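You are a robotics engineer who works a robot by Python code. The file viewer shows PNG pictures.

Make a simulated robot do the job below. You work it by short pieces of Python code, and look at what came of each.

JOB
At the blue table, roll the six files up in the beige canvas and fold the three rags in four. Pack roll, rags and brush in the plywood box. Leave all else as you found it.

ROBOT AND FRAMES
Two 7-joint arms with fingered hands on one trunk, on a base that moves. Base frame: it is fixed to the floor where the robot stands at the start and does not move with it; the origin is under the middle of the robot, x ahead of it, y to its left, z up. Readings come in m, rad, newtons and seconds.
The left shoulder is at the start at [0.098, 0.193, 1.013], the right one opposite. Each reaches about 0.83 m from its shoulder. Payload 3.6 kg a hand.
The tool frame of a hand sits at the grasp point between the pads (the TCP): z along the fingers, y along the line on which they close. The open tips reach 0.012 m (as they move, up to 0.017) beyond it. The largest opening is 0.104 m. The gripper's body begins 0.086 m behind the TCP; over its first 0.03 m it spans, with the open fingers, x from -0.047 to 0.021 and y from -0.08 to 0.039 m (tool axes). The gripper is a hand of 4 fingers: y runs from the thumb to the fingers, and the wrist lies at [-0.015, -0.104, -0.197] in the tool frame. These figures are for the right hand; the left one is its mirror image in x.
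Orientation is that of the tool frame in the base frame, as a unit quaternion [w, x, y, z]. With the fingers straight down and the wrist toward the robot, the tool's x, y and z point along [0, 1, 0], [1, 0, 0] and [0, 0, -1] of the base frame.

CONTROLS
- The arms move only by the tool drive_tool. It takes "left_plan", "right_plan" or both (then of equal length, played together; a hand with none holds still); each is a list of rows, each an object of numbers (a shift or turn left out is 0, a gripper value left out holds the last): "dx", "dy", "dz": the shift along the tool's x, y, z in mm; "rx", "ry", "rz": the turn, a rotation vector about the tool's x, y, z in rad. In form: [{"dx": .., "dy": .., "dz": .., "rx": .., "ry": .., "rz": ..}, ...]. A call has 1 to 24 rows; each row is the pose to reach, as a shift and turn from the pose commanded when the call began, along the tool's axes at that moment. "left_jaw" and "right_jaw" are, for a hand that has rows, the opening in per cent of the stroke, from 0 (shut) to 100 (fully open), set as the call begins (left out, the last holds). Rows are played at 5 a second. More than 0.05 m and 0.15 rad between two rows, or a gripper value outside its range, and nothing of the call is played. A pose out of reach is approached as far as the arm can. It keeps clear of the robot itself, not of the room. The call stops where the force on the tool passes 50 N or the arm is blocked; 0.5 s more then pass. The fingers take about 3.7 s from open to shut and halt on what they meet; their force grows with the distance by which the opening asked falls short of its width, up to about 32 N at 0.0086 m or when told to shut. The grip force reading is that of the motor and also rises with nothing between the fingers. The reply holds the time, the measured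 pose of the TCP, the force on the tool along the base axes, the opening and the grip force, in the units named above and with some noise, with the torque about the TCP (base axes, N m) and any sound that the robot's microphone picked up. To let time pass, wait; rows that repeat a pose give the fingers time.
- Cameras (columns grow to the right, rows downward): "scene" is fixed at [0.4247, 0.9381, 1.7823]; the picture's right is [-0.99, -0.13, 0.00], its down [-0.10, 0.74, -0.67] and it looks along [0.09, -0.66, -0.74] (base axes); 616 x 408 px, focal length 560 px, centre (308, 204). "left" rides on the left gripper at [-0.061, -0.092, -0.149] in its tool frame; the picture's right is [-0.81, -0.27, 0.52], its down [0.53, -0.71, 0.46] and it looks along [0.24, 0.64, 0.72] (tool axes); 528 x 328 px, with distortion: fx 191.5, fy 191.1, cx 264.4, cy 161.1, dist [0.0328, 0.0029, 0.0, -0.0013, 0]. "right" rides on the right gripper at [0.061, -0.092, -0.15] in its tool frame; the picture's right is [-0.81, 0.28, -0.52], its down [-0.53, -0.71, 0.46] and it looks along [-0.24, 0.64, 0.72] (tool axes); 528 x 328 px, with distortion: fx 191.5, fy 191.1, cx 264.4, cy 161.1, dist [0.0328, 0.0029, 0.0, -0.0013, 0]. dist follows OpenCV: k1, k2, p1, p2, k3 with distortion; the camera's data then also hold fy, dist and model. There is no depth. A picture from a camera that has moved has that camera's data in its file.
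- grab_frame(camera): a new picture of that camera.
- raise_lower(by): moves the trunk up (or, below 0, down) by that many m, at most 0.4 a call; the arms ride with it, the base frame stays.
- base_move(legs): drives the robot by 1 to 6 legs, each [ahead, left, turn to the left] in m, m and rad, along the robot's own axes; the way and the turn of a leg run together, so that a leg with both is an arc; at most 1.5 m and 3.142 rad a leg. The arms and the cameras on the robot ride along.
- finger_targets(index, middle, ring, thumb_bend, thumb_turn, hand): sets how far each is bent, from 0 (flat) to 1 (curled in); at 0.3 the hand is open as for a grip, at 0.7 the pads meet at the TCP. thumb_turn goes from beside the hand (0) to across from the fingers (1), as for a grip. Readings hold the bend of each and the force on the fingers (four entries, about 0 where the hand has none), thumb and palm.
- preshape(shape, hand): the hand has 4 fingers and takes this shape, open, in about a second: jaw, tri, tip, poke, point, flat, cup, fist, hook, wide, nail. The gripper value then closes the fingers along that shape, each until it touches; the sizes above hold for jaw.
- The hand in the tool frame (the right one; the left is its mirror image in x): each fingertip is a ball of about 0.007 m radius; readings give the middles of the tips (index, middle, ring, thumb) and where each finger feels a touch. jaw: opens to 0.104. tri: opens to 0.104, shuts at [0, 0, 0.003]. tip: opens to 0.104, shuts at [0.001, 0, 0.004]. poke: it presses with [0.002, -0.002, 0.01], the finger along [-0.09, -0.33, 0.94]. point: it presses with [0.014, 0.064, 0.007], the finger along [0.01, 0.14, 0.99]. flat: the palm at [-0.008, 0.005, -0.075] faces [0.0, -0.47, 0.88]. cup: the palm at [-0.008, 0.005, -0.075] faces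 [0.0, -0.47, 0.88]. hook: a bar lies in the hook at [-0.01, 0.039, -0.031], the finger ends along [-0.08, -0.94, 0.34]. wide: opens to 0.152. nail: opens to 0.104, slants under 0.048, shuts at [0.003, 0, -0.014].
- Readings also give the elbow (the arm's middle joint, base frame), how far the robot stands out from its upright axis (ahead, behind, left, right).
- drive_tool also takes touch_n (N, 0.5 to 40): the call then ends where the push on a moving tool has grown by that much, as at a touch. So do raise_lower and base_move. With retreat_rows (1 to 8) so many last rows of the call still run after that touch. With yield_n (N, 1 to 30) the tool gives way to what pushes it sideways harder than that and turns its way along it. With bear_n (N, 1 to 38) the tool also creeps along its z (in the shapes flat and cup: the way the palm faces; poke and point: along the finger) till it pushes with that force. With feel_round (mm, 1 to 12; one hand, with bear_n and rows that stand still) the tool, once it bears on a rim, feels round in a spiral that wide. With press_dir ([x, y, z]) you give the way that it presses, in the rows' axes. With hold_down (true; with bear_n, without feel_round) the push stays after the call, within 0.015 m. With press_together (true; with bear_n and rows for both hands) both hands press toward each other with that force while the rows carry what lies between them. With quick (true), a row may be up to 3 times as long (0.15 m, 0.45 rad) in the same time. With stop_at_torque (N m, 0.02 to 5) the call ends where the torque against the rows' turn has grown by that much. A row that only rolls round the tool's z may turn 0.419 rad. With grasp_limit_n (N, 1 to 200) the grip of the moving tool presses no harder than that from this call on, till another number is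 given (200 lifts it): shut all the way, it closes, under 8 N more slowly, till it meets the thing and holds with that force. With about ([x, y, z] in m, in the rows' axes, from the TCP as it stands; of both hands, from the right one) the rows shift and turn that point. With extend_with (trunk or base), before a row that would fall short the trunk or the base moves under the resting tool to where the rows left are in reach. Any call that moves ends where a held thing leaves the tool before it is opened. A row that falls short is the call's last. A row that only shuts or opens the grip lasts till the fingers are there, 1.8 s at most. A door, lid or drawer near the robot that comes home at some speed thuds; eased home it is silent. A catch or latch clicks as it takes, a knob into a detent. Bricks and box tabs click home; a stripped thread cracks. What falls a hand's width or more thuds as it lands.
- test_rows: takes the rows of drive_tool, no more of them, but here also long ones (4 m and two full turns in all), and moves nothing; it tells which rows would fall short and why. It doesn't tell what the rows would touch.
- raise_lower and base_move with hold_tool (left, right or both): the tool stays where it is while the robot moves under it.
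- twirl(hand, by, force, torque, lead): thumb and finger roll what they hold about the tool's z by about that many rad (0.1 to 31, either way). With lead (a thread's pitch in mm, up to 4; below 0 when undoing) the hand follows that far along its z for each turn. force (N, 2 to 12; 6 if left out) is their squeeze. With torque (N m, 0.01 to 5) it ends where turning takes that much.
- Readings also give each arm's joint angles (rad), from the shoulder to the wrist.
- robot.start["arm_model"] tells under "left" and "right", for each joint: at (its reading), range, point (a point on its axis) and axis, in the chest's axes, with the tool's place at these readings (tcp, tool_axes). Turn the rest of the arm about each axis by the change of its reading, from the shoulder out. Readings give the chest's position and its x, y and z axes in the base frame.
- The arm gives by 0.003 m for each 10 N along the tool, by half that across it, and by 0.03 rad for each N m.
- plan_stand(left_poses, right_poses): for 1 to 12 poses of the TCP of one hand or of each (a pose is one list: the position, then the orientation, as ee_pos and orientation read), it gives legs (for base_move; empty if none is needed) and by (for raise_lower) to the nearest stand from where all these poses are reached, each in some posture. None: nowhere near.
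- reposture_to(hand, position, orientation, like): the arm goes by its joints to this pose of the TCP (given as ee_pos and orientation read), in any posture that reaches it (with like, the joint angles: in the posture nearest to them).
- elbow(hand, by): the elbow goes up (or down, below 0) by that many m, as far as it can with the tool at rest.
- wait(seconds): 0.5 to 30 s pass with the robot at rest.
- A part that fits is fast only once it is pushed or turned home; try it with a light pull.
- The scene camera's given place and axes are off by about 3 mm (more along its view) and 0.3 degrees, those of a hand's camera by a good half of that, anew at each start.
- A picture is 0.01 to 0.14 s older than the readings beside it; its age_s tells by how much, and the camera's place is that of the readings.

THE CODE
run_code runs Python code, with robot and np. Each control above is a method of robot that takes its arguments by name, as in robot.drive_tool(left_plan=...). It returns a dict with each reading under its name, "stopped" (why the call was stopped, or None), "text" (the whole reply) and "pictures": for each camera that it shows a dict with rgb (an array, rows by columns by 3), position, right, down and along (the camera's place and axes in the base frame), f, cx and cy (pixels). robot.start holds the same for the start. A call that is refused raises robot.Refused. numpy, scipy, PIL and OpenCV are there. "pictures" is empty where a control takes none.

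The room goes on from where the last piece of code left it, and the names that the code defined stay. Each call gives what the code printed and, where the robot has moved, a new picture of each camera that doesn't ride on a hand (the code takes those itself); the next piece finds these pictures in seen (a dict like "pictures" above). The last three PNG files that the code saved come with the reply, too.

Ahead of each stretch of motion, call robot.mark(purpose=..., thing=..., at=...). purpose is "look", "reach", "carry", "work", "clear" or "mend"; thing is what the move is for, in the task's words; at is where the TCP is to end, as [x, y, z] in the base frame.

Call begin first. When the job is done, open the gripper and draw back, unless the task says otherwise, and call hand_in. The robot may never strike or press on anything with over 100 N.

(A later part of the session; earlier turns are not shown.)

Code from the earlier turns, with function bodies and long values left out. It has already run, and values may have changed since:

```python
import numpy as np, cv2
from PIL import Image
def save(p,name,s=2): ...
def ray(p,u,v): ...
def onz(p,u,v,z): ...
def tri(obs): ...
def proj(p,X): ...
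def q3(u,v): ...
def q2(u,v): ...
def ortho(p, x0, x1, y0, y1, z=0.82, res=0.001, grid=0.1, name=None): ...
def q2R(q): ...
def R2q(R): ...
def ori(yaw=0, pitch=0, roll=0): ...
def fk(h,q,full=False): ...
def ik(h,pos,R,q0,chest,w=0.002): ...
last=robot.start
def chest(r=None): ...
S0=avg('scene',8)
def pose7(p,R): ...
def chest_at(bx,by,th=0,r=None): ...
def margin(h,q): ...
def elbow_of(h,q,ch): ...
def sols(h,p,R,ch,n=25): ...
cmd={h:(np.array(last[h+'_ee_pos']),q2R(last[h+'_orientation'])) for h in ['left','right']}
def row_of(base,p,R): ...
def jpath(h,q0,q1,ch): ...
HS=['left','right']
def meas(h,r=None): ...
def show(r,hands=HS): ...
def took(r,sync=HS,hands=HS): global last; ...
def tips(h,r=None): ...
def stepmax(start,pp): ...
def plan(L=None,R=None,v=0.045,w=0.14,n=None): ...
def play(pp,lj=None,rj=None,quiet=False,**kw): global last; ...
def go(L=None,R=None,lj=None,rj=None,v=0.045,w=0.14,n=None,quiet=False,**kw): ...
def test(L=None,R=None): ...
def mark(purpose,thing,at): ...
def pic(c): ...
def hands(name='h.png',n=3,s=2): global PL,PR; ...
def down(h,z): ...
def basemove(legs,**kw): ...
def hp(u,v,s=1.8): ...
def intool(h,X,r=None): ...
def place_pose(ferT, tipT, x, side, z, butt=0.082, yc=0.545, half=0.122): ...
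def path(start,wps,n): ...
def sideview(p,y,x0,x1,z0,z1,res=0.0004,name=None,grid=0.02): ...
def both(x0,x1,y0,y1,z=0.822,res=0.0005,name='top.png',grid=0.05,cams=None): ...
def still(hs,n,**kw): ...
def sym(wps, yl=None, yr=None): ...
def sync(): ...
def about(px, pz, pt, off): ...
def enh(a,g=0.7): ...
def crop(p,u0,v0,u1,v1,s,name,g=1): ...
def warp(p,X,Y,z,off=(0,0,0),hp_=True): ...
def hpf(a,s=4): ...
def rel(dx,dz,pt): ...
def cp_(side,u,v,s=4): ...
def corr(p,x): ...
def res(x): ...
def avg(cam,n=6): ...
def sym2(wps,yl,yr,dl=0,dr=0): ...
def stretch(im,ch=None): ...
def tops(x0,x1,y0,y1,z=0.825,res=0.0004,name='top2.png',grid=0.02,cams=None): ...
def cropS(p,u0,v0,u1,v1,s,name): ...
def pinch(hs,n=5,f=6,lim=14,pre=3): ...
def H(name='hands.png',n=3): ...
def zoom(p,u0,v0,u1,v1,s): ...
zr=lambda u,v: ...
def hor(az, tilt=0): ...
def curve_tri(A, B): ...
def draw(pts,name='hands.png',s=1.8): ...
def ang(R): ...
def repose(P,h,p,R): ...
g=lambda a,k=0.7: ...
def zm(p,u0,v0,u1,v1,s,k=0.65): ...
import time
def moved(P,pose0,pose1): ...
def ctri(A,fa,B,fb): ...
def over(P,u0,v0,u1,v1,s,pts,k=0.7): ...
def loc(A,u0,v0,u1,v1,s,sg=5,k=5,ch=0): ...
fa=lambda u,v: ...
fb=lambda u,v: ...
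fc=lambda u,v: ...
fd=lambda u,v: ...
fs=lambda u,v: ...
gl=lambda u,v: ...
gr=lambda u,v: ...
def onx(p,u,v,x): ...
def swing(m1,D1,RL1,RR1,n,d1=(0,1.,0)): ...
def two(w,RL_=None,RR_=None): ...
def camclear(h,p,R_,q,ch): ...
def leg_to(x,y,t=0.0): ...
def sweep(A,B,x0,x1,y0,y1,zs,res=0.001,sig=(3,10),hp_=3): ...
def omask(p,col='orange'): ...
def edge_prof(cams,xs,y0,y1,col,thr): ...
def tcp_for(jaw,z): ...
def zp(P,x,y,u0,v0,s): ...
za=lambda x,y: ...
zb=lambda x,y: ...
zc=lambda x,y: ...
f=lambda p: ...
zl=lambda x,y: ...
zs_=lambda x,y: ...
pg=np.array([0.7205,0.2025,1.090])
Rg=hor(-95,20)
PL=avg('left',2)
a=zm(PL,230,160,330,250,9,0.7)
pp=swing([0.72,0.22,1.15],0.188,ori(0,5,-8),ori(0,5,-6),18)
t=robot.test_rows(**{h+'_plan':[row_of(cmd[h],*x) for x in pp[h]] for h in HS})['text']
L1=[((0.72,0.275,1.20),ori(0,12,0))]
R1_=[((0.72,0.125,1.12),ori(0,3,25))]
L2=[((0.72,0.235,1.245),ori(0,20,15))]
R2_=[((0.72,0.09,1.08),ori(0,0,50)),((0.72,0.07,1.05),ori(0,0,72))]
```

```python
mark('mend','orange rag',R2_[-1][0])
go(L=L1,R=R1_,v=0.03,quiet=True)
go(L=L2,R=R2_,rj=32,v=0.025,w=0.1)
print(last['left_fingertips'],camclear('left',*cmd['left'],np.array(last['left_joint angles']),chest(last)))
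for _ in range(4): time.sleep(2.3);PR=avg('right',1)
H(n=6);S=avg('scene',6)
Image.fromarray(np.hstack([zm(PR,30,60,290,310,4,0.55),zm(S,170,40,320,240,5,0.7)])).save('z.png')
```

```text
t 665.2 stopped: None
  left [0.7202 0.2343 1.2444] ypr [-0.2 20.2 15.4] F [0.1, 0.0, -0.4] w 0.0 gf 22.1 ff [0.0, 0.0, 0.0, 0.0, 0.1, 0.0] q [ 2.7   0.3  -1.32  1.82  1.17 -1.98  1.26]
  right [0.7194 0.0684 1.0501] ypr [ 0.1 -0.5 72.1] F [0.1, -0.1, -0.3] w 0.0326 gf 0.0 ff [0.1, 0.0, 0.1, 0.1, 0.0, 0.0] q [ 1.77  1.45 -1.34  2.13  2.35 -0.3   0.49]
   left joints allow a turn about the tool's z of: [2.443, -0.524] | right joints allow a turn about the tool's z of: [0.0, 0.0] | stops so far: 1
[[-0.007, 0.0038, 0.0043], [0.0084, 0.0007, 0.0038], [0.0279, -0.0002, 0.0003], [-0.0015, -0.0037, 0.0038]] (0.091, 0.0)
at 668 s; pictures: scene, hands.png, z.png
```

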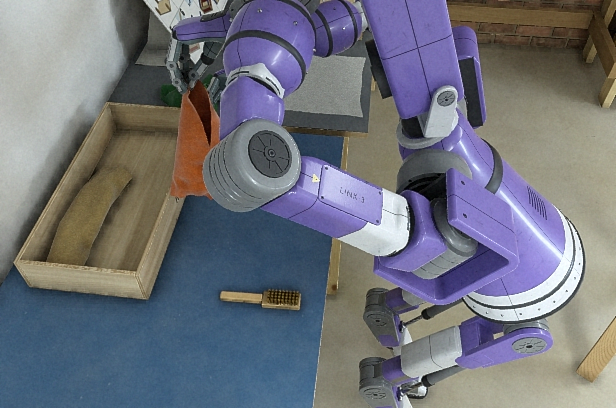

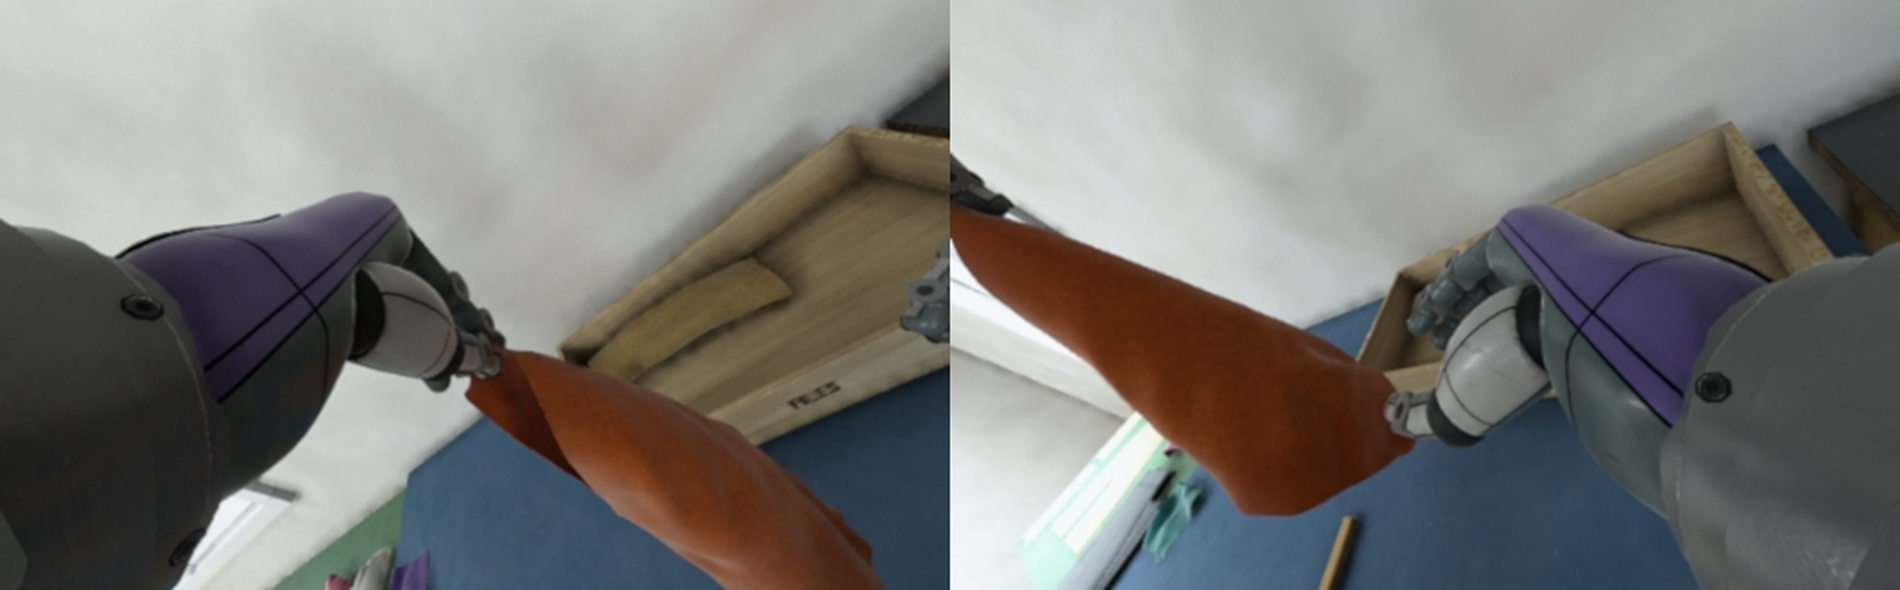

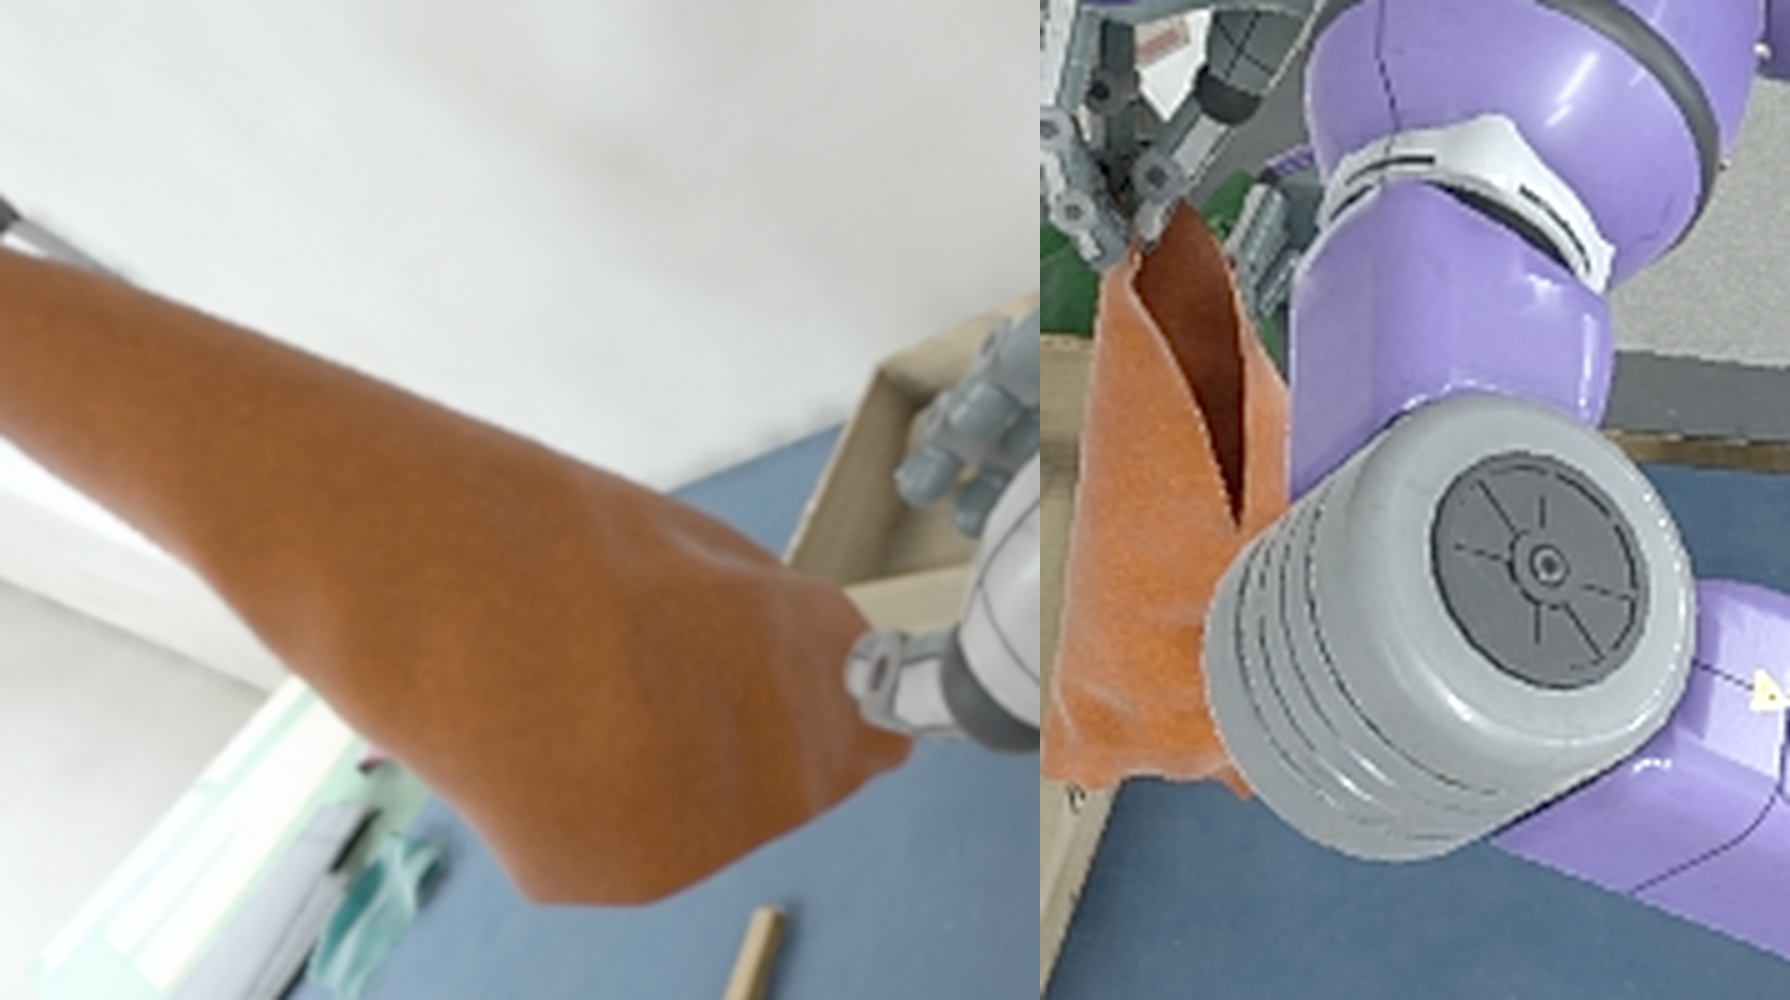

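```python
Lw=[((0.71,0.235,1.245),ori(-50,20,12)),((0.70,0.235,1.24),ori(-100,20,10))]
Rw=[((0.725,0.085,1.065),ori(8,0,72))]
test(L=Lw,R=Rw)
go(L=Lw,R=Rw,w=0.11)
print(camclear('left',*cmd['left'],np.array(last['left_joint angles']),chest(last)))
for _ in range(4): time.sleep(2.3);PR=avg('right',1)
H(n=6);S=avg('scene',6)
Image.fromarray(np.hstack([zm(PR,30,60,290,310,4,0.55),zm(S,170,40,320,240,5,0.7)])).save('z.png')
```

```text
every row is in reach
t 671.6 stopped: None
  left [0.7005 0.2344 1.2398] ypr [-100.1   20.    10. ] F [0.8, 0.2, -0.2] w 0.0 gf 21.8 ff [0.0, 0.0, 0.0, 0.0, 0.1, 0.0] q [ 2.19  0.54 -0.8   1.52  2.08 -1.47 -0.55]
  right [0.7245 0.0839 1.0651] ypr [ 8.1 -0.4 72. ] F [0.2, 0.0, -0.4] w 0.0326 gf 0.0 ff [0.1, 0.0, 0.0, 0.0, 0.1, 0.0] q [ 1.83  1.35 -1.33  2.02  2.48 -0.46  0.36]
   left joints allow a turn about the tool's z of: [1.047, -3.142] | right joints allow a turn about the tool's z of: [2.967, -2.443] | stops so far: 1
(0.069, -0.058)
at 673 s; pictures: scene, hands.png, z.png
```

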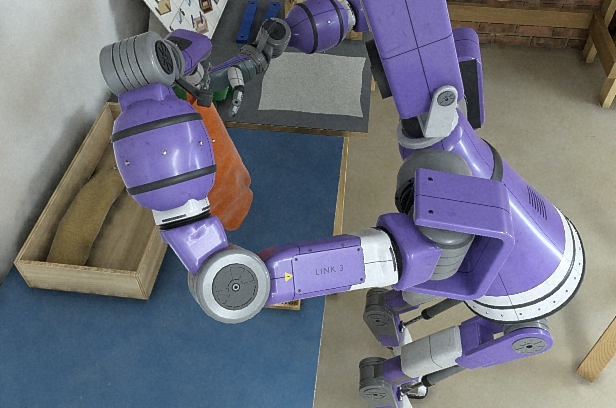

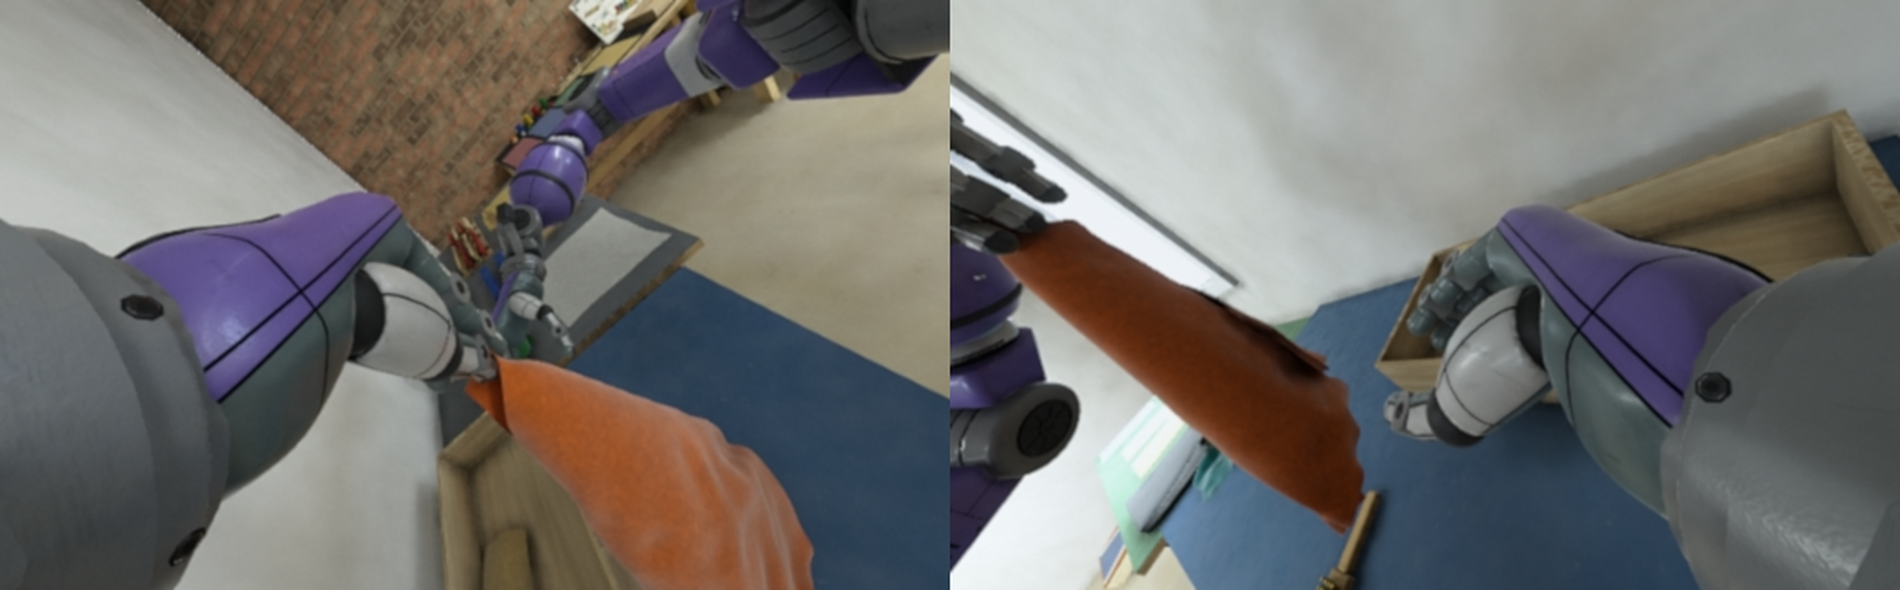

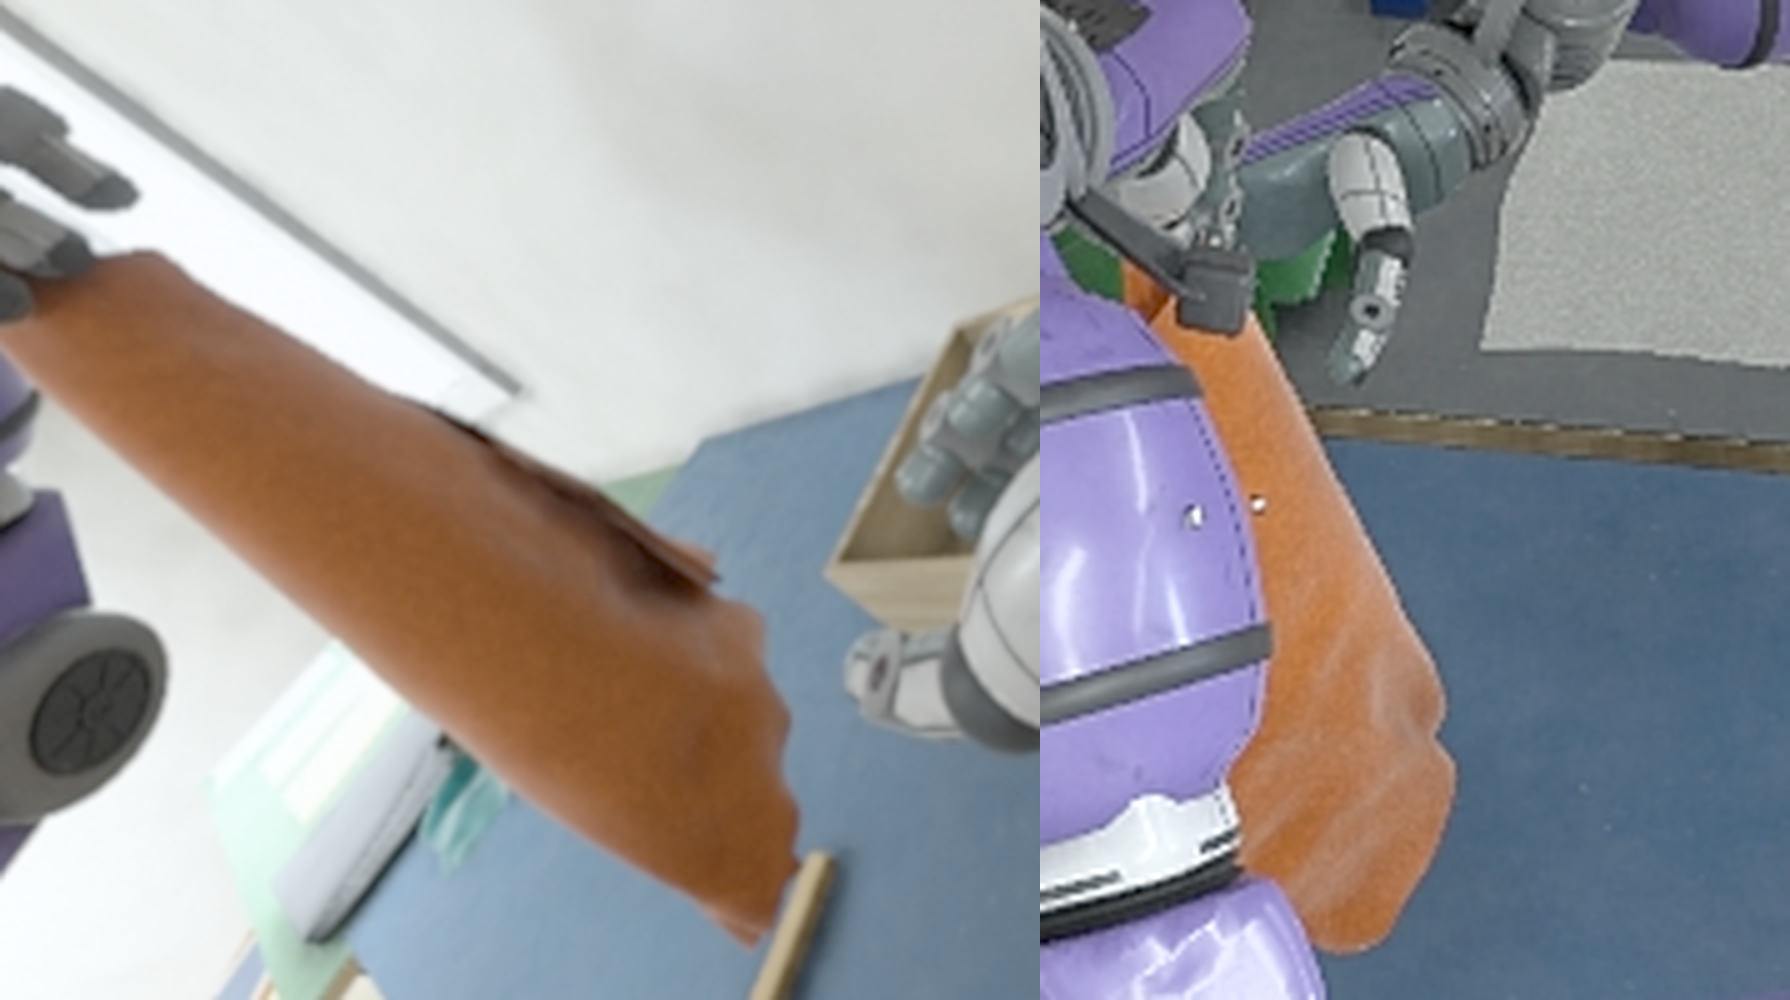

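```python
import time
H('hands.png',4)
S=avg('scene',4)
from PIL import Image
Image.fromarray(S['rgb'].astype(np.uint8)).resize((1232,816),Image.LANCZOS).save('scene2.png')
print(meas('left'),meas('right'))
```

```text
(array([0.7005, 0.2344, 1.2398]), array([[ 0.9801, -0.1641,  0.1114],
       [-0.1137, -0.9252, -0.3621],
       [ 0.1625,  0.3422, -0.9255]])) (array([0.7245, 0.0839, 1.0651]), array([[-0.0368,  0.99  , -0.1365],
       [ 0.3072,  0.1412,  0.9411],
       [ 0.9509, -0.0073, -0.3093]]))
at 673 s; pictures: hands.png, scene2.png
```

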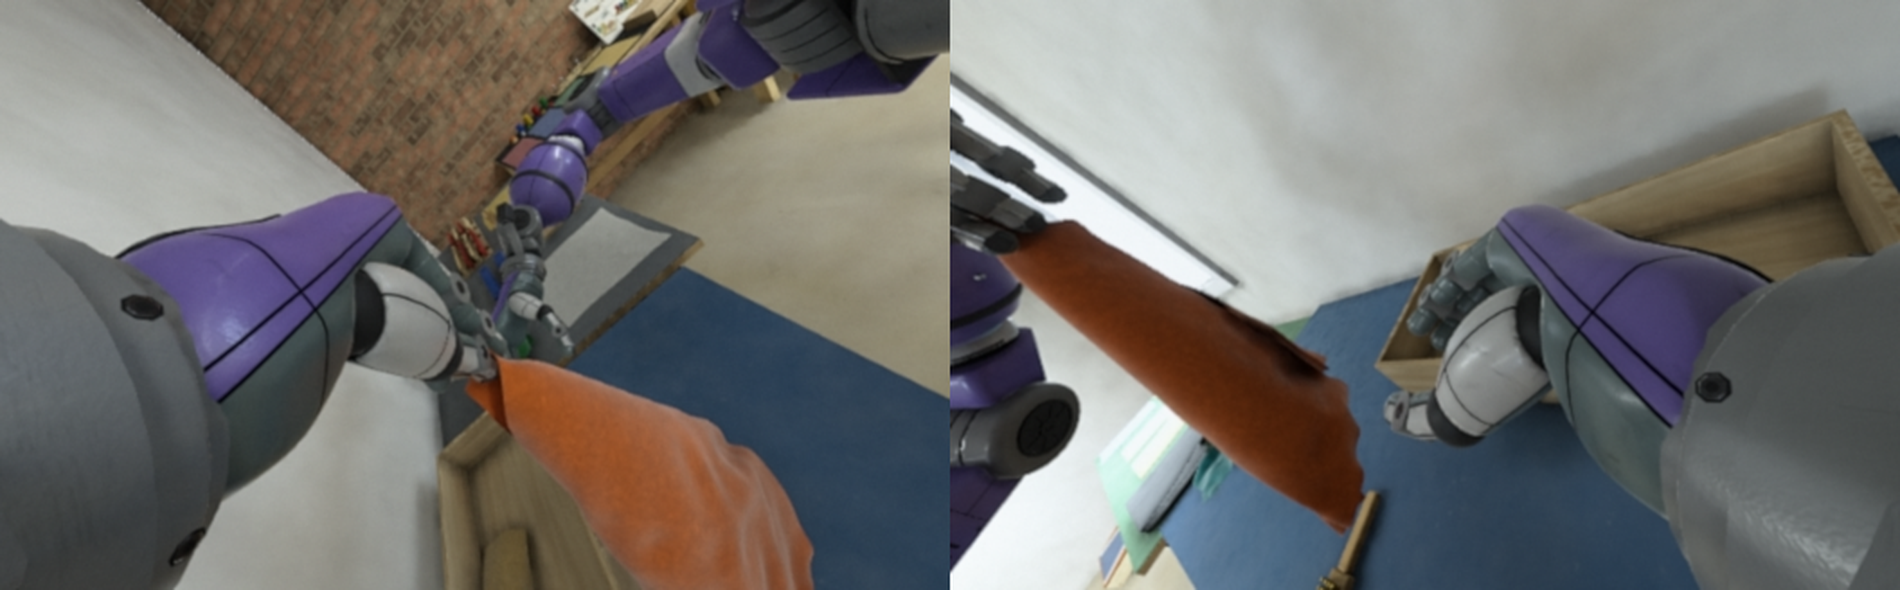

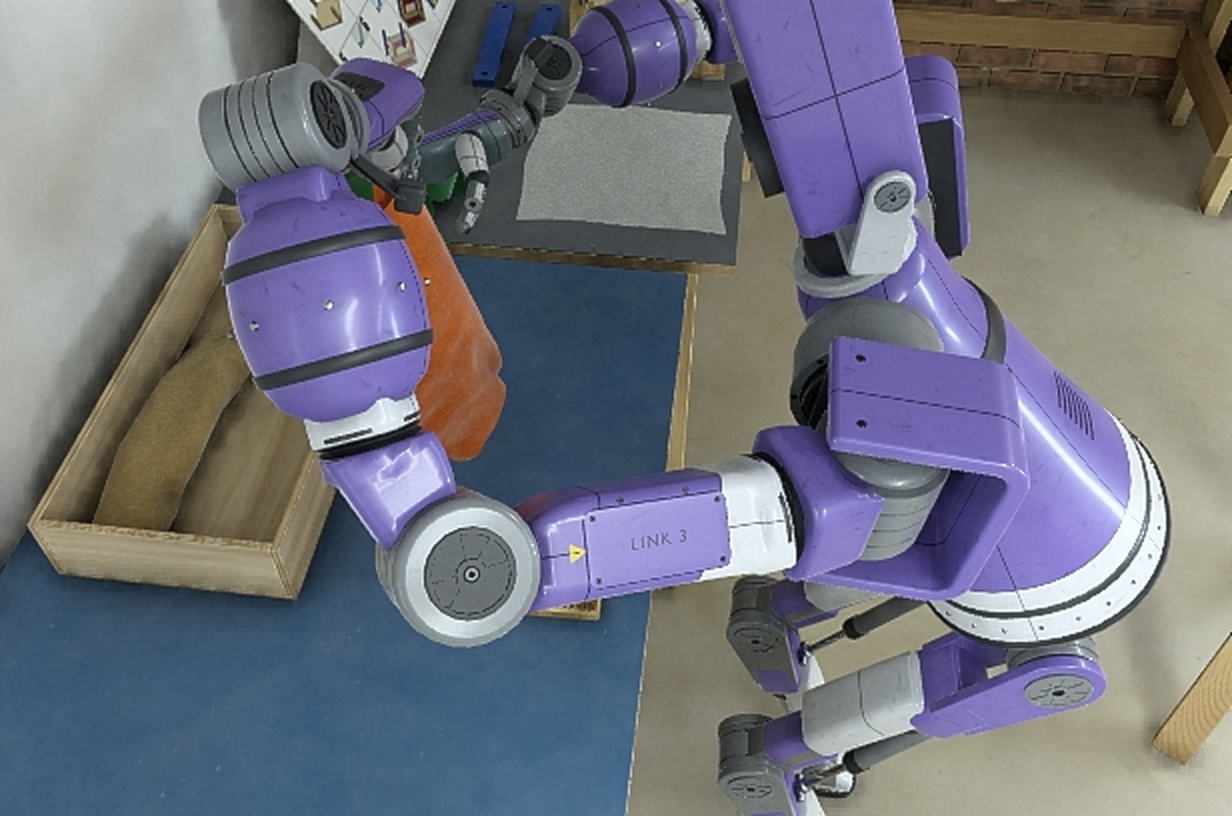

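```python
PR=avg('right',10);PL=avg('left',10)
Image.fromarray(zm(PR,10,100,270,320,6,0.55).astype(np.uint8)).save('z1.png')
Image.fromarray(zm(PL,230,170,480,328,6,0.8).astype(np.uint8)).save('z2.png')
print(PR['position'],PL['position'])
print(last['text'])
```

```text
[ 0.6526 -0.0524  1.1684] [0.6398 0.3806 1.335 ]
t: 671.6
left_ee_pos: [0.7005, 0.2344, 1.2398]
left_orientation: [0.18, 0.979, -0.071, 0.07]
left_ft_force: [0.8, 0.2, -0.2]
left_wrist_torque: [0.0, 0.08, -0.05]
left_grip_width: 0.0
left_grip_force: 21.8
left_shape: jaw
left_bend: [0.7, 0.71, 0.72, 0.7, 1.0]
left_finger forces: [0.0, 0.0, 0.0, 0.0, 0.1, 0.0]
left_fingertips: [[-0.0073, 0.0027, 0.0043], [0.0089, 0.0033, 0.0042], [0.0279, -0.0002, 0.0003], [0.001, -0.0055, 0.004]]
left_joint angles: [2.192, 0.543, -0.796, 1.524, 2.084, -1.466, -0.553]
left_elbow: [0.586, 0.554, 1.177]
right_ee_pos: [0.7245, 0.0839, 1.0651]
right_orientation: [-0.446, 0.532, 0.61, 0.383]
right_ft_force: [0.2, 0.0, -0.4]
right_wrist_torque: [0.09, -0.1, 0.01]
right_grip_width: 0.0326
right_grip_force: 0.0
right_shape: jaw
right_bend: [0.57, 0.57, 0.57, 0.58, 1.0]
right_finger forces: [0.1, 0.0, 0.0, 0.0, 0.1, 0.0]
right_fingertips: [[0.0061, 0.0245, 0.0039], [-0.011, 0.0246, 0.0041], [-0.027, 0.0238, 0.0005], [0.0001, -0.0244, 0.0027]]
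right_joint angles: [1.834, 1.354, -1.332, 2.016, 2.484, -0.464, 0.358]
right_elbow: [0.402, -0.273, 1.114]
left joints allow a turn about the tool's z of: [1.047, -3.142]
right joints allow a turn about the tool's z of: [2.967, -2.443]
trunk travel left (down, up): [-0.366, 0.17]
robot x, y, heading: [0.2344, 0.2198, -0.007]
stands out: [0.56, 0.27, 0.42, 0.56]
chest position: [0.2931, 0.2188, 1.143]
chest axes: [[0.8601, -0.0022, -0.5101], [0.0026, 1.0, 0.0], [0.5101, -0.0013, 0.8601]]
stops so far: 1
at 673 s; pictures: z1.png, z2.png
```

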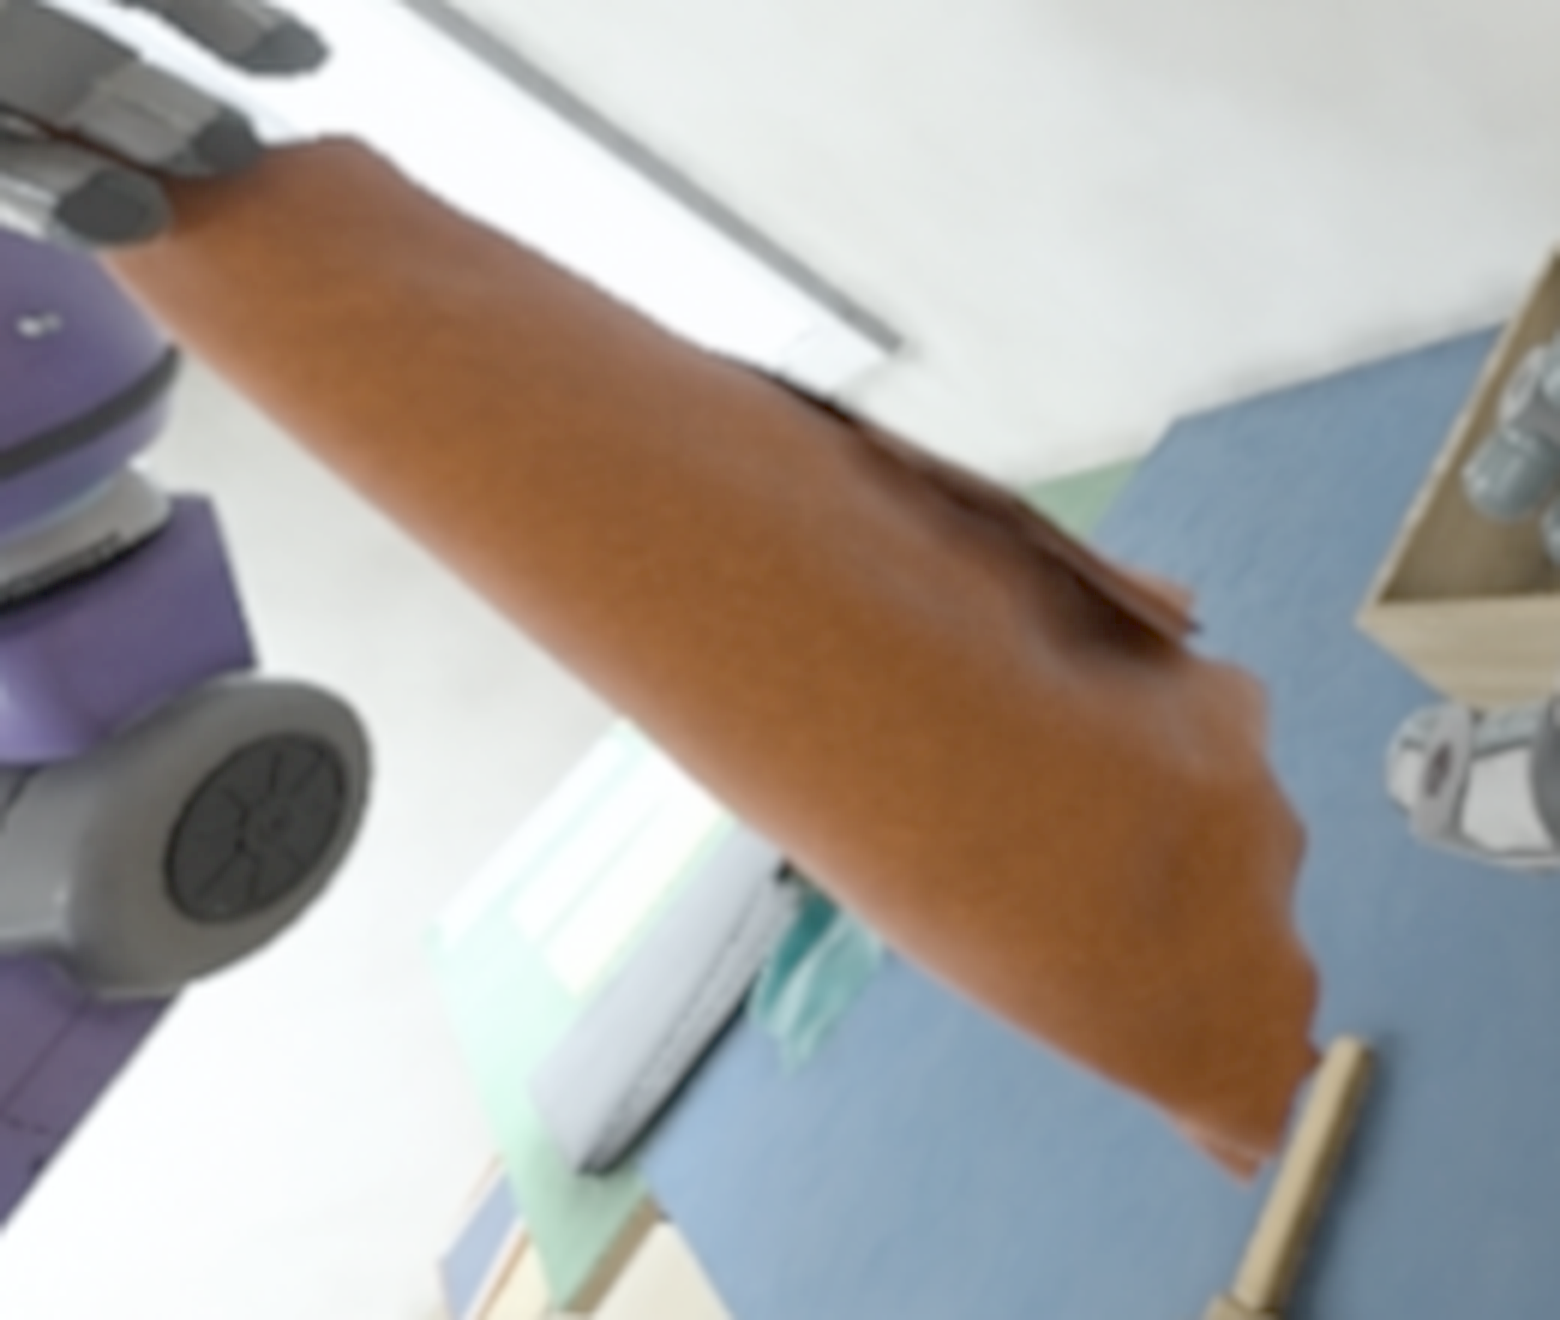

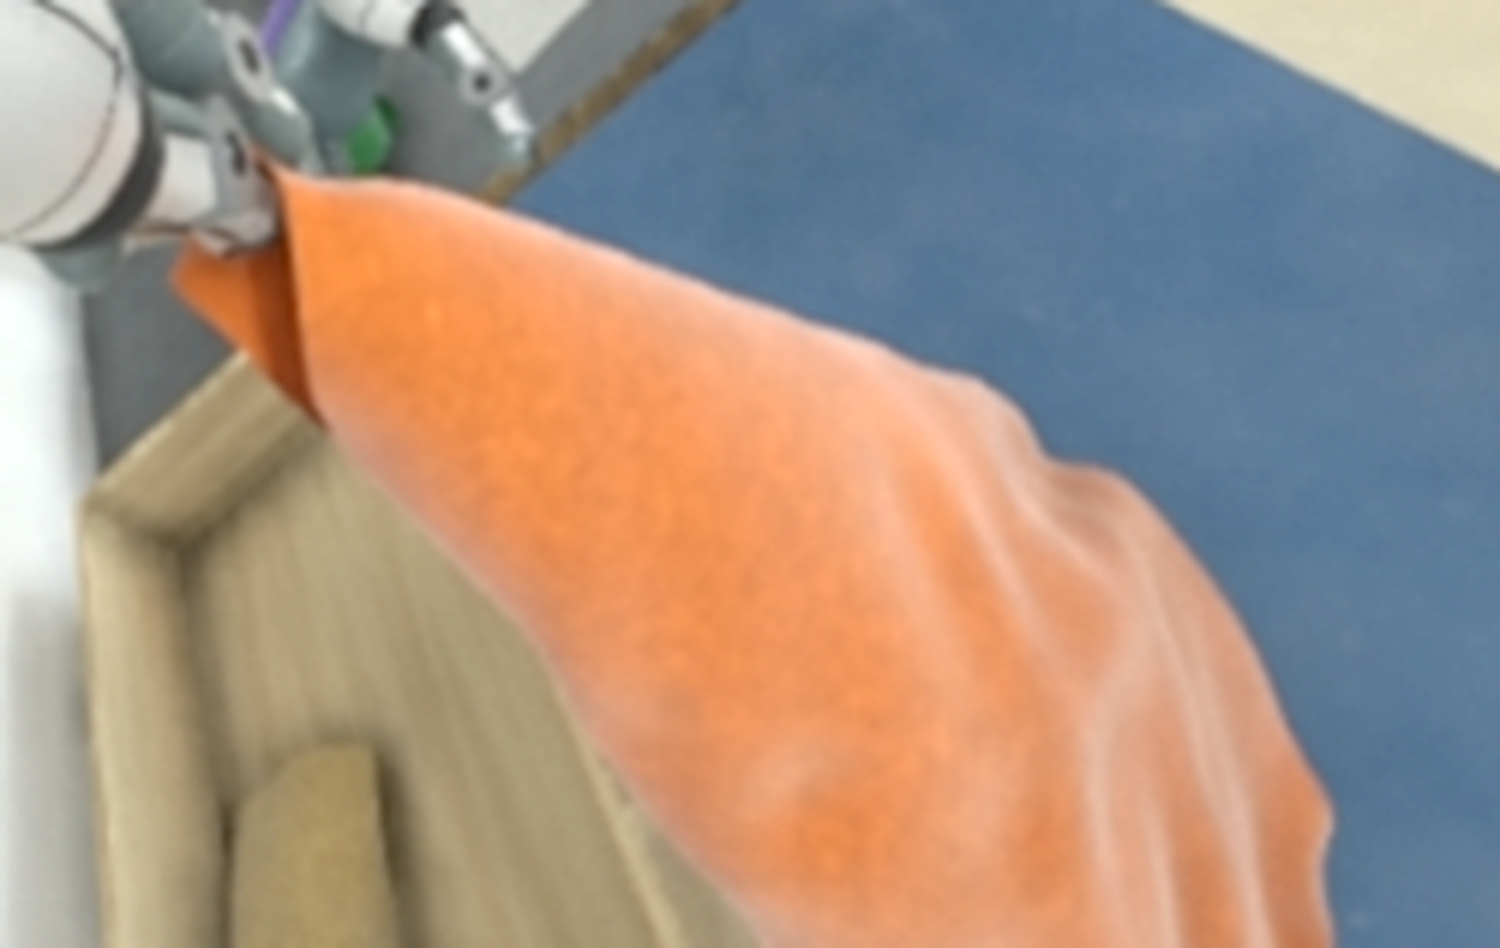

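```python
o,d=ray(*zp(PR,1195,630,10,100,6))
K=meas('left')[0]
for t in np.arange(0.26,0.40,0.02):
    p=o+t*d;print(round(t,2),p.round(3),np.linalg.norm(p-K).round(3))
o2,d2=ray(*zp(PR,1250,1180,10,100,6))
for t in np.arange(0.30,0.46,0.02):
    p=o2+t*d2;print('bottom',round(t,2),p.round(3),np.linalg.norm(p-K).round(3))
import linecache
ks=sorted([k for k in linecache.cache if k.startswith('code')],key=lambda s:int(s[4:]))
print(ks[-3:])
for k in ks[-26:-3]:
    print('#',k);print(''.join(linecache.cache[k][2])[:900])
```

```text
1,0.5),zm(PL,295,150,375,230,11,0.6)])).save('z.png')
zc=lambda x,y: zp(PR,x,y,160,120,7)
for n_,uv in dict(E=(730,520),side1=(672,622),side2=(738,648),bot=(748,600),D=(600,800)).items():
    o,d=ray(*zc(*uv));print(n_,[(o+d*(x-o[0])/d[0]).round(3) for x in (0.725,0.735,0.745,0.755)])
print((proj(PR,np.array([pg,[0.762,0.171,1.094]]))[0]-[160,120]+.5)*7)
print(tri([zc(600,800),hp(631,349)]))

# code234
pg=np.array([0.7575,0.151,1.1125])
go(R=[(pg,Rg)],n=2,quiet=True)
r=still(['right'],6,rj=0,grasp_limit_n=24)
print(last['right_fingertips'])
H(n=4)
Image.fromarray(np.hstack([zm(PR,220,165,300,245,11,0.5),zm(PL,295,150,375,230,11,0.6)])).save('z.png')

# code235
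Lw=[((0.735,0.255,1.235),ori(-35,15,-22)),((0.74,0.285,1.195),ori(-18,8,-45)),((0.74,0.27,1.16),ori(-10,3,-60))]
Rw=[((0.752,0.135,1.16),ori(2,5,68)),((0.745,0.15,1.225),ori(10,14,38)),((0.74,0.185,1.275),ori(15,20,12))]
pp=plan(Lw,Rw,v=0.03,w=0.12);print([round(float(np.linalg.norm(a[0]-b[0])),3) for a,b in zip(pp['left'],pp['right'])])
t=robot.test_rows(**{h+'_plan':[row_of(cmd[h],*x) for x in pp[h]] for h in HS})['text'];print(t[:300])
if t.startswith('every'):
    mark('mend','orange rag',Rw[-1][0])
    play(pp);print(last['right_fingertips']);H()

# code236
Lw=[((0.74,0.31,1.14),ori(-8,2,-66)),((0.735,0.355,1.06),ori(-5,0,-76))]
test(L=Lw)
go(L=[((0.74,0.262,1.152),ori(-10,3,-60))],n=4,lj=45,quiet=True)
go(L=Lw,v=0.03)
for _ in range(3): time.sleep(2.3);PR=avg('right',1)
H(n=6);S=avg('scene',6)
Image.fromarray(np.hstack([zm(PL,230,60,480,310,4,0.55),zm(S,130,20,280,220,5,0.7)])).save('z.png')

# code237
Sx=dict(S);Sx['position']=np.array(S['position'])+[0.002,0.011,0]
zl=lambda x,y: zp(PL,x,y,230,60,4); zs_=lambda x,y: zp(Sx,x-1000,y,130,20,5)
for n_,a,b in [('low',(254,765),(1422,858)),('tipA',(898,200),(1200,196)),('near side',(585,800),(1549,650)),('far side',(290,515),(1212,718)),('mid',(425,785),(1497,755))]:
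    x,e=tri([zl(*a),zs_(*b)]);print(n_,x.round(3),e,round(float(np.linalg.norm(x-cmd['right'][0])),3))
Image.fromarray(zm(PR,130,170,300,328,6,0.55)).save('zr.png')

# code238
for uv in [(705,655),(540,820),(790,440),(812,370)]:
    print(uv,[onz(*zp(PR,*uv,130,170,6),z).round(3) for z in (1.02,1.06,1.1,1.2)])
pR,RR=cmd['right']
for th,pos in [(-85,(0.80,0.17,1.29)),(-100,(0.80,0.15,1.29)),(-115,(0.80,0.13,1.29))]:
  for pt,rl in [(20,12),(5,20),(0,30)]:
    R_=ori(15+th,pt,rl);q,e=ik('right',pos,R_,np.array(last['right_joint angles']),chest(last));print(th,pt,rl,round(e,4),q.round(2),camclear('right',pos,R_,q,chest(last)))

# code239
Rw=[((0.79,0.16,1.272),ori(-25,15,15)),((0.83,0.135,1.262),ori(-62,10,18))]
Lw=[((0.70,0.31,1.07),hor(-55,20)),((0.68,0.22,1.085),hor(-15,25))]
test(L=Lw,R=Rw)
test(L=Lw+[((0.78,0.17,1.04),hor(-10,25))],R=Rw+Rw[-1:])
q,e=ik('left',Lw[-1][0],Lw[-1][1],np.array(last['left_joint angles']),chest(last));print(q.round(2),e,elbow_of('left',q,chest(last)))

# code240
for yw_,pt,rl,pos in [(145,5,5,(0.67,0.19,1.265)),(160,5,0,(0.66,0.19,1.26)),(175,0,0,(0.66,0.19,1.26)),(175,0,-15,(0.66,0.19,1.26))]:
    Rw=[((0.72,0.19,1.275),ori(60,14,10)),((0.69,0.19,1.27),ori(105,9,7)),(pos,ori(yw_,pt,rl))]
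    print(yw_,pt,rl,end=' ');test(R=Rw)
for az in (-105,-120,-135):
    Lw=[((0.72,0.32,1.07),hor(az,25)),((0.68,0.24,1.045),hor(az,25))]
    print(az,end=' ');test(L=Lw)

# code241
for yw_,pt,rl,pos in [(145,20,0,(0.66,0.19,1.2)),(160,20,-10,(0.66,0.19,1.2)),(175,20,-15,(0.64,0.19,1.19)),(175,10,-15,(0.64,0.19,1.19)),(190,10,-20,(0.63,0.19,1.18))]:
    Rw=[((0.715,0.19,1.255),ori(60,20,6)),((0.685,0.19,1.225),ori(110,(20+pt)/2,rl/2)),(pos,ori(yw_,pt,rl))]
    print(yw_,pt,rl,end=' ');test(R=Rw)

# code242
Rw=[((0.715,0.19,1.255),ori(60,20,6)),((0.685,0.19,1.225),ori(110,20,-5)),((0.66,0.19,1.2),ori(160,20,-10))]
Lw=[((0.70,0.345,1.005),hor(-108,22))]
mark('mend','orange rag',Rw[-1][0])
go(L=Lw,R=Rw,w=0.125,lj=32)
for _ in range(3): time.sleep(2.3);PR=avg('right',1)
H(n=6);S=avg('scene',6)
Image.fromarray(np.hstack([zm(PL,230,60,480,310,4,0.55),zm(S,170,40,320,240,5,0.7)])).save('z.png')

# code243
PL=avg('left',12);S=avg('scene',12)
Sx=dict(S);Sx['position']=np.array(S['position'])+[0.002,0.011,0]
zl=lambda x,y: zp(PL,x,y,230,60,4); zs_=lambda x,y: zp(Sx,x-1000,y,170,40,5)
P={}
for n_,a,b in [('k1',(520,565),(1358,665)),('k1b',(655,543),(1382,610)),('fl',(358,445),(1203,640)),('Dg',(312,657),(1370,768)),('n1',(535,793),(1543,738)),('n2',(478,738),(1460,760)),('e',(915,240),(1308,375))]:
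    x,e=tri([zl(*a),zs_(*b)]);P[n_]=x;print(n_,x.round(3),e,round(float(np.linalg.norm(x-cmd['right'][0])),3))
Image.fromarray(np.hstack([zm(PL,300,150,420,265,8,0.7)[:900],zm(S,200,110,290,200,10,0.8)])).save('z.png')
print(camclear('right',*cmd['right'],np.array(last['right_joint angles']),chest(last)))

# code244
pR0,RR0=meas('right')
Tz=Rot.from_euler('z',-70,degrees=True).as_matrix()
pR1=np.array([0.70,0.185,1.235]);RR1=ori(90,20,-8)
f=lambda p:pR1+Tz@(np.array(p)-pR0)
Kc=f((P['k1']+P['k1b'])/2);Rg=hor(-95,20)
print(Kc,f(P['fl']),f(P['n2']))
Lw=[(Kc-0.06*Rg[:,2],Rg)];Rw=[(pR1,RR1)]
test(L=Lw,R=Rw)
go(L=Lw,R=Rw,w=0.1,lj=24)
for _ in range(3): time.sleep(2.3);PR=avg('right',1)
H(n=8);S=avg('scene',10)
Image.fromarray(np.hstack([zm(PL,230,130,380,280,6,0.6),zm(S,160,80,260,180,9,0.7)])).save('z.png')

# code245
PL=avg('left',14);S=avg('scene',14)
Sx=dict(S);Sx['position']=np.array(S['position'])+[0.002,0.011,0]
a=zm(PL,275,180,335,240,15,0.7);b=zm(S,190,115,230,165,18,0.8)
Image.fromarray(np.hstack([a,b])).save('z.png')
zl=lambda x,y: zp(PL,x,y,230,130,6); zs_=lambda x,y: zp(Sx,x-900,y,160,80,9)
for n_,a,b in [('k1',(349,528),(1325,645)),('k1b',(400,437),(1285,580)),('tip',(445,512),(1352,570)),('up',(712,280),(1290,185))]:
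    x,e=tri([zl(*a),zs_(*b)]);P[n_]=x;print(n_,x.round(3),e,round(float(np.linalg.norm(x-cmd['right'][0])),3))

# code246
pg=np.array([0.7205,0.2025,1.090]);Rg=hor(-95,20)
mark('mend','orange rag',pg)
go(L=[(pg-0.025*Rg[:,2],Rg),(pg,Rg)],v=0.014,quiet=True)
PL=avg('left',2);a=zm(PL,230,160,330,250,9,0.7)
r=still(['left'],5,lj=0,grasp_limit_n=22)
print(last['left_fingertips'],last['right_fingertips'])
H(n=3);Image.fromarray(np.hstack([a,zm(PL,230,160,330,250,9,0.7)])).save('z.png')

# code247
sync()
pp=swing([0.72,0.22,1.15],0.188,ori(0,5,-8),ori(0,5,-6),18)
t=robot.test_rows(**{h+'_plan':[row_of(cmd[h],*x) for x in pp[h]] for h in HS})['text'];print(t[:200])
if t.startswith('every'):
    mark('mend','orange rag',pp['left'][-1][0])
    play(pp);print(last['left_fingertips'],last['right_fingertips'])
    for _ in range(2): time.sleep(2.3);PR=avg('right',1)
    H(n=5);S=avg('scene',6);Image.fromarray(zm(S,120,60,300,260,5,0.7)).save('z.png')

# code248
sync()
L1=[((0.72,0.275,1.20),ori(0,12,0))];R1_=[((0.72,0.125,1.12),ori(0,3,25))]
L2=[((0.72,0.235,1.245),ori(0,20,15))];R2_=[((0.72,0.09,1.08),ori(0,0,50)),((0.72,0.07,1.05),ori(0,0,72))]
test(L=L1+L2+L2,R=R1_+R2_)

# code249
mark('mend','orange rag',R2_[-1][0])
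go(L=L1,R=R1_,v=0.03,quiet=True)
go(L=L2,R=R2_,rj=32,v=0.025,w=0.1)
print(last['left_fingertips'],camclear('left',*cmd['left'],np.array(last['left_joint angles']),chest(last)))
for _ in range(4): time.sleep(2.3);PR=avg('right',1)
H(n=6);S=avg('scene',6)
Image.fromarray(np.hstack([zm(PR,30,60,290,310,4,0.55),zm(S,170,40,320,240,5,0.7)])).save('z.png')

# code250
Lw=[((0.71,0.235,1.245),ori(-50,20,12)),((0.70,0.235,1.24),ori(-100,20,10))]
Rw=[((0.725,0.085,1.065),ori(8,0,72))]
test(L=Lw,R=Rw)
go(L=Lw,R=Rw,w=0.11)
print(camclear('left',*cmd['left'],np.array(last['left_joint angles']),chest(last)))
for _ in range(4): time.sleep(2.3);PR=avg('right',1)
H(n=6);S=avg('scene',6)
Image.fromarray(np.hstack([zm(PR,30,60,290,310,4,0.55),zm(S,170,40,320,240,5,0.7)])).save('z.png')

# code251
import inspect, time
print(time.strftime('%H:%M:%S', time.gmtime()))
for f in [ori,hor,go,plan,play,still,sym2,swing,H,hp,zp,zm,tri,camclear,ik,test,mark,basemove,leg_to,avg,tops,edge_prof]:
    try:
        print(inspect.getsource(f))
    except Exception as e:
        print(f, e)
at 673 s; pictures: none, as the robot has not moved
```

```python
o,d=ray(*zp(PR,1195,630,10,100,6))
K=meas('left')[0]
for t in np.arange(0.24,0.40,0.02):
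    p=o+t*d;print(round(t,2),p.round(3),np.linalg.norm(p-K).round(3))
o2,d2=ray(*zp(PR,1250,1180,10,100,6))
for t in np.arange(0.30,0.46,0.02):
    p=o2+t*d2;print('bottom',round(t,2),p.round(3),np.linalg.norm(p-K).round(3))
Image.fromarray(ortho(S0,0.45,1.12,-0.15,0.6,z=0.825,res=0.0008,grid=0.05)).save('s0.png')
```

```text
0.24 [0.714 0.159 1.072] 0.184
0.26 [0.719 0.176 1.064] 0.186
0.28 [0.725 0.194 1.056] 0.189
0.3 [0.73  0.211 1.048] 0.195
0.32 [0.735 0.229 1.04 ] 0.203
0.34 [0.74  0.247 1.032] 0.212
0.36 [0.745 0.264 1.024] 0.222
0.38 [0.75  0.282 1.016] 0.234
0.4 [0.755 0.299 1.008] 0.247
bottom 0.3 [0.639 0.184 0.985] 0.267
bottom 0.32 [0.638 0.2   0.973] 0.277
bottom 0.34 [0.637 0.216 0.96 ] 0.287
bottom 0.36 [0.636 0.232 0.948] 0.299
bottom 0.38 [0.635 0.248 0.936] 0.311
bottom 0.4 [0.634 0.263 0.924] 0.324
bottom 0.42 [0.634 0.279 0.911] 0.338
bottom 0.44 [0.633 0.295 0.899] 0.353
bottom 0.46 [0.632 0.311 0.887] 0.368
Traceback (most recent call last):
  File "code255", line 8, in <module>
    Image.fromarray(ortho(S0,0.45,1.12,-0.15,0.6,z=0.825,res=0.0008,grid=0.05)).save('s0.png')
    ~~~~~~~~~~~~~~~^^^^^^^^^^^^^^^^^^^^^^^^^^^^^^^^^^^^^^^^^^^^^^^^^^^^^^^^^^^^
TypeError: a bytes-like object is required, not 'Image'
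at 673 s; pictures: none, as the robot has not moved
```

```python
PRa=PR;obsA=zp(PRa,1195,630,10,100,6)
Rw=[((0.768,0.16,1.025),ori(10,0,86))]
test(R=Rw)
q,e=ik('right',*Rw[-1],np.array(last['right_joint angles']),chest(last));print(q.round(2),e,elbow_of('right',q,chest(last)),camclear('right',*Rw[-1],q,chest(last)))
mark('mend','orange rag',Rw[-1][0])
go(R=Rw,v=0.025,rj=28)
for _ in range(2): time.sleep(2.3);PR=avg('right',1)
H(n=8)
Image.fromarray(zm(PR,60,90,320,310,6,0.55).astype(np.uint8)).save('z1.png')
```

```text
every row is in reach
[ 1.47  1.02 -1.1   1.83  2.66 -0.37  0.1 ] 3.914448652756417e-05 [ 0.4675 -0.2257  1.0333] (0.091, 0.0)
t 675.1 stopped: None
  right [0.7667 0.1594 1.0244] ypr [10.  -0.3 86.2] F [0.3, 0.0, -0.3] w 0.0274 gf 0.0 ff [0.1, 0.0, 0.1, 0.1, 0.0, 0.1] q [ 1.39  1.   -1.    1.83  2.52 -0.39  0.22]
   right joints allow a turn about the tool's z of: [2.618, -2.094] | stops so far: 1
at 675 s; pictures: scene, hands.png, z1.png
```

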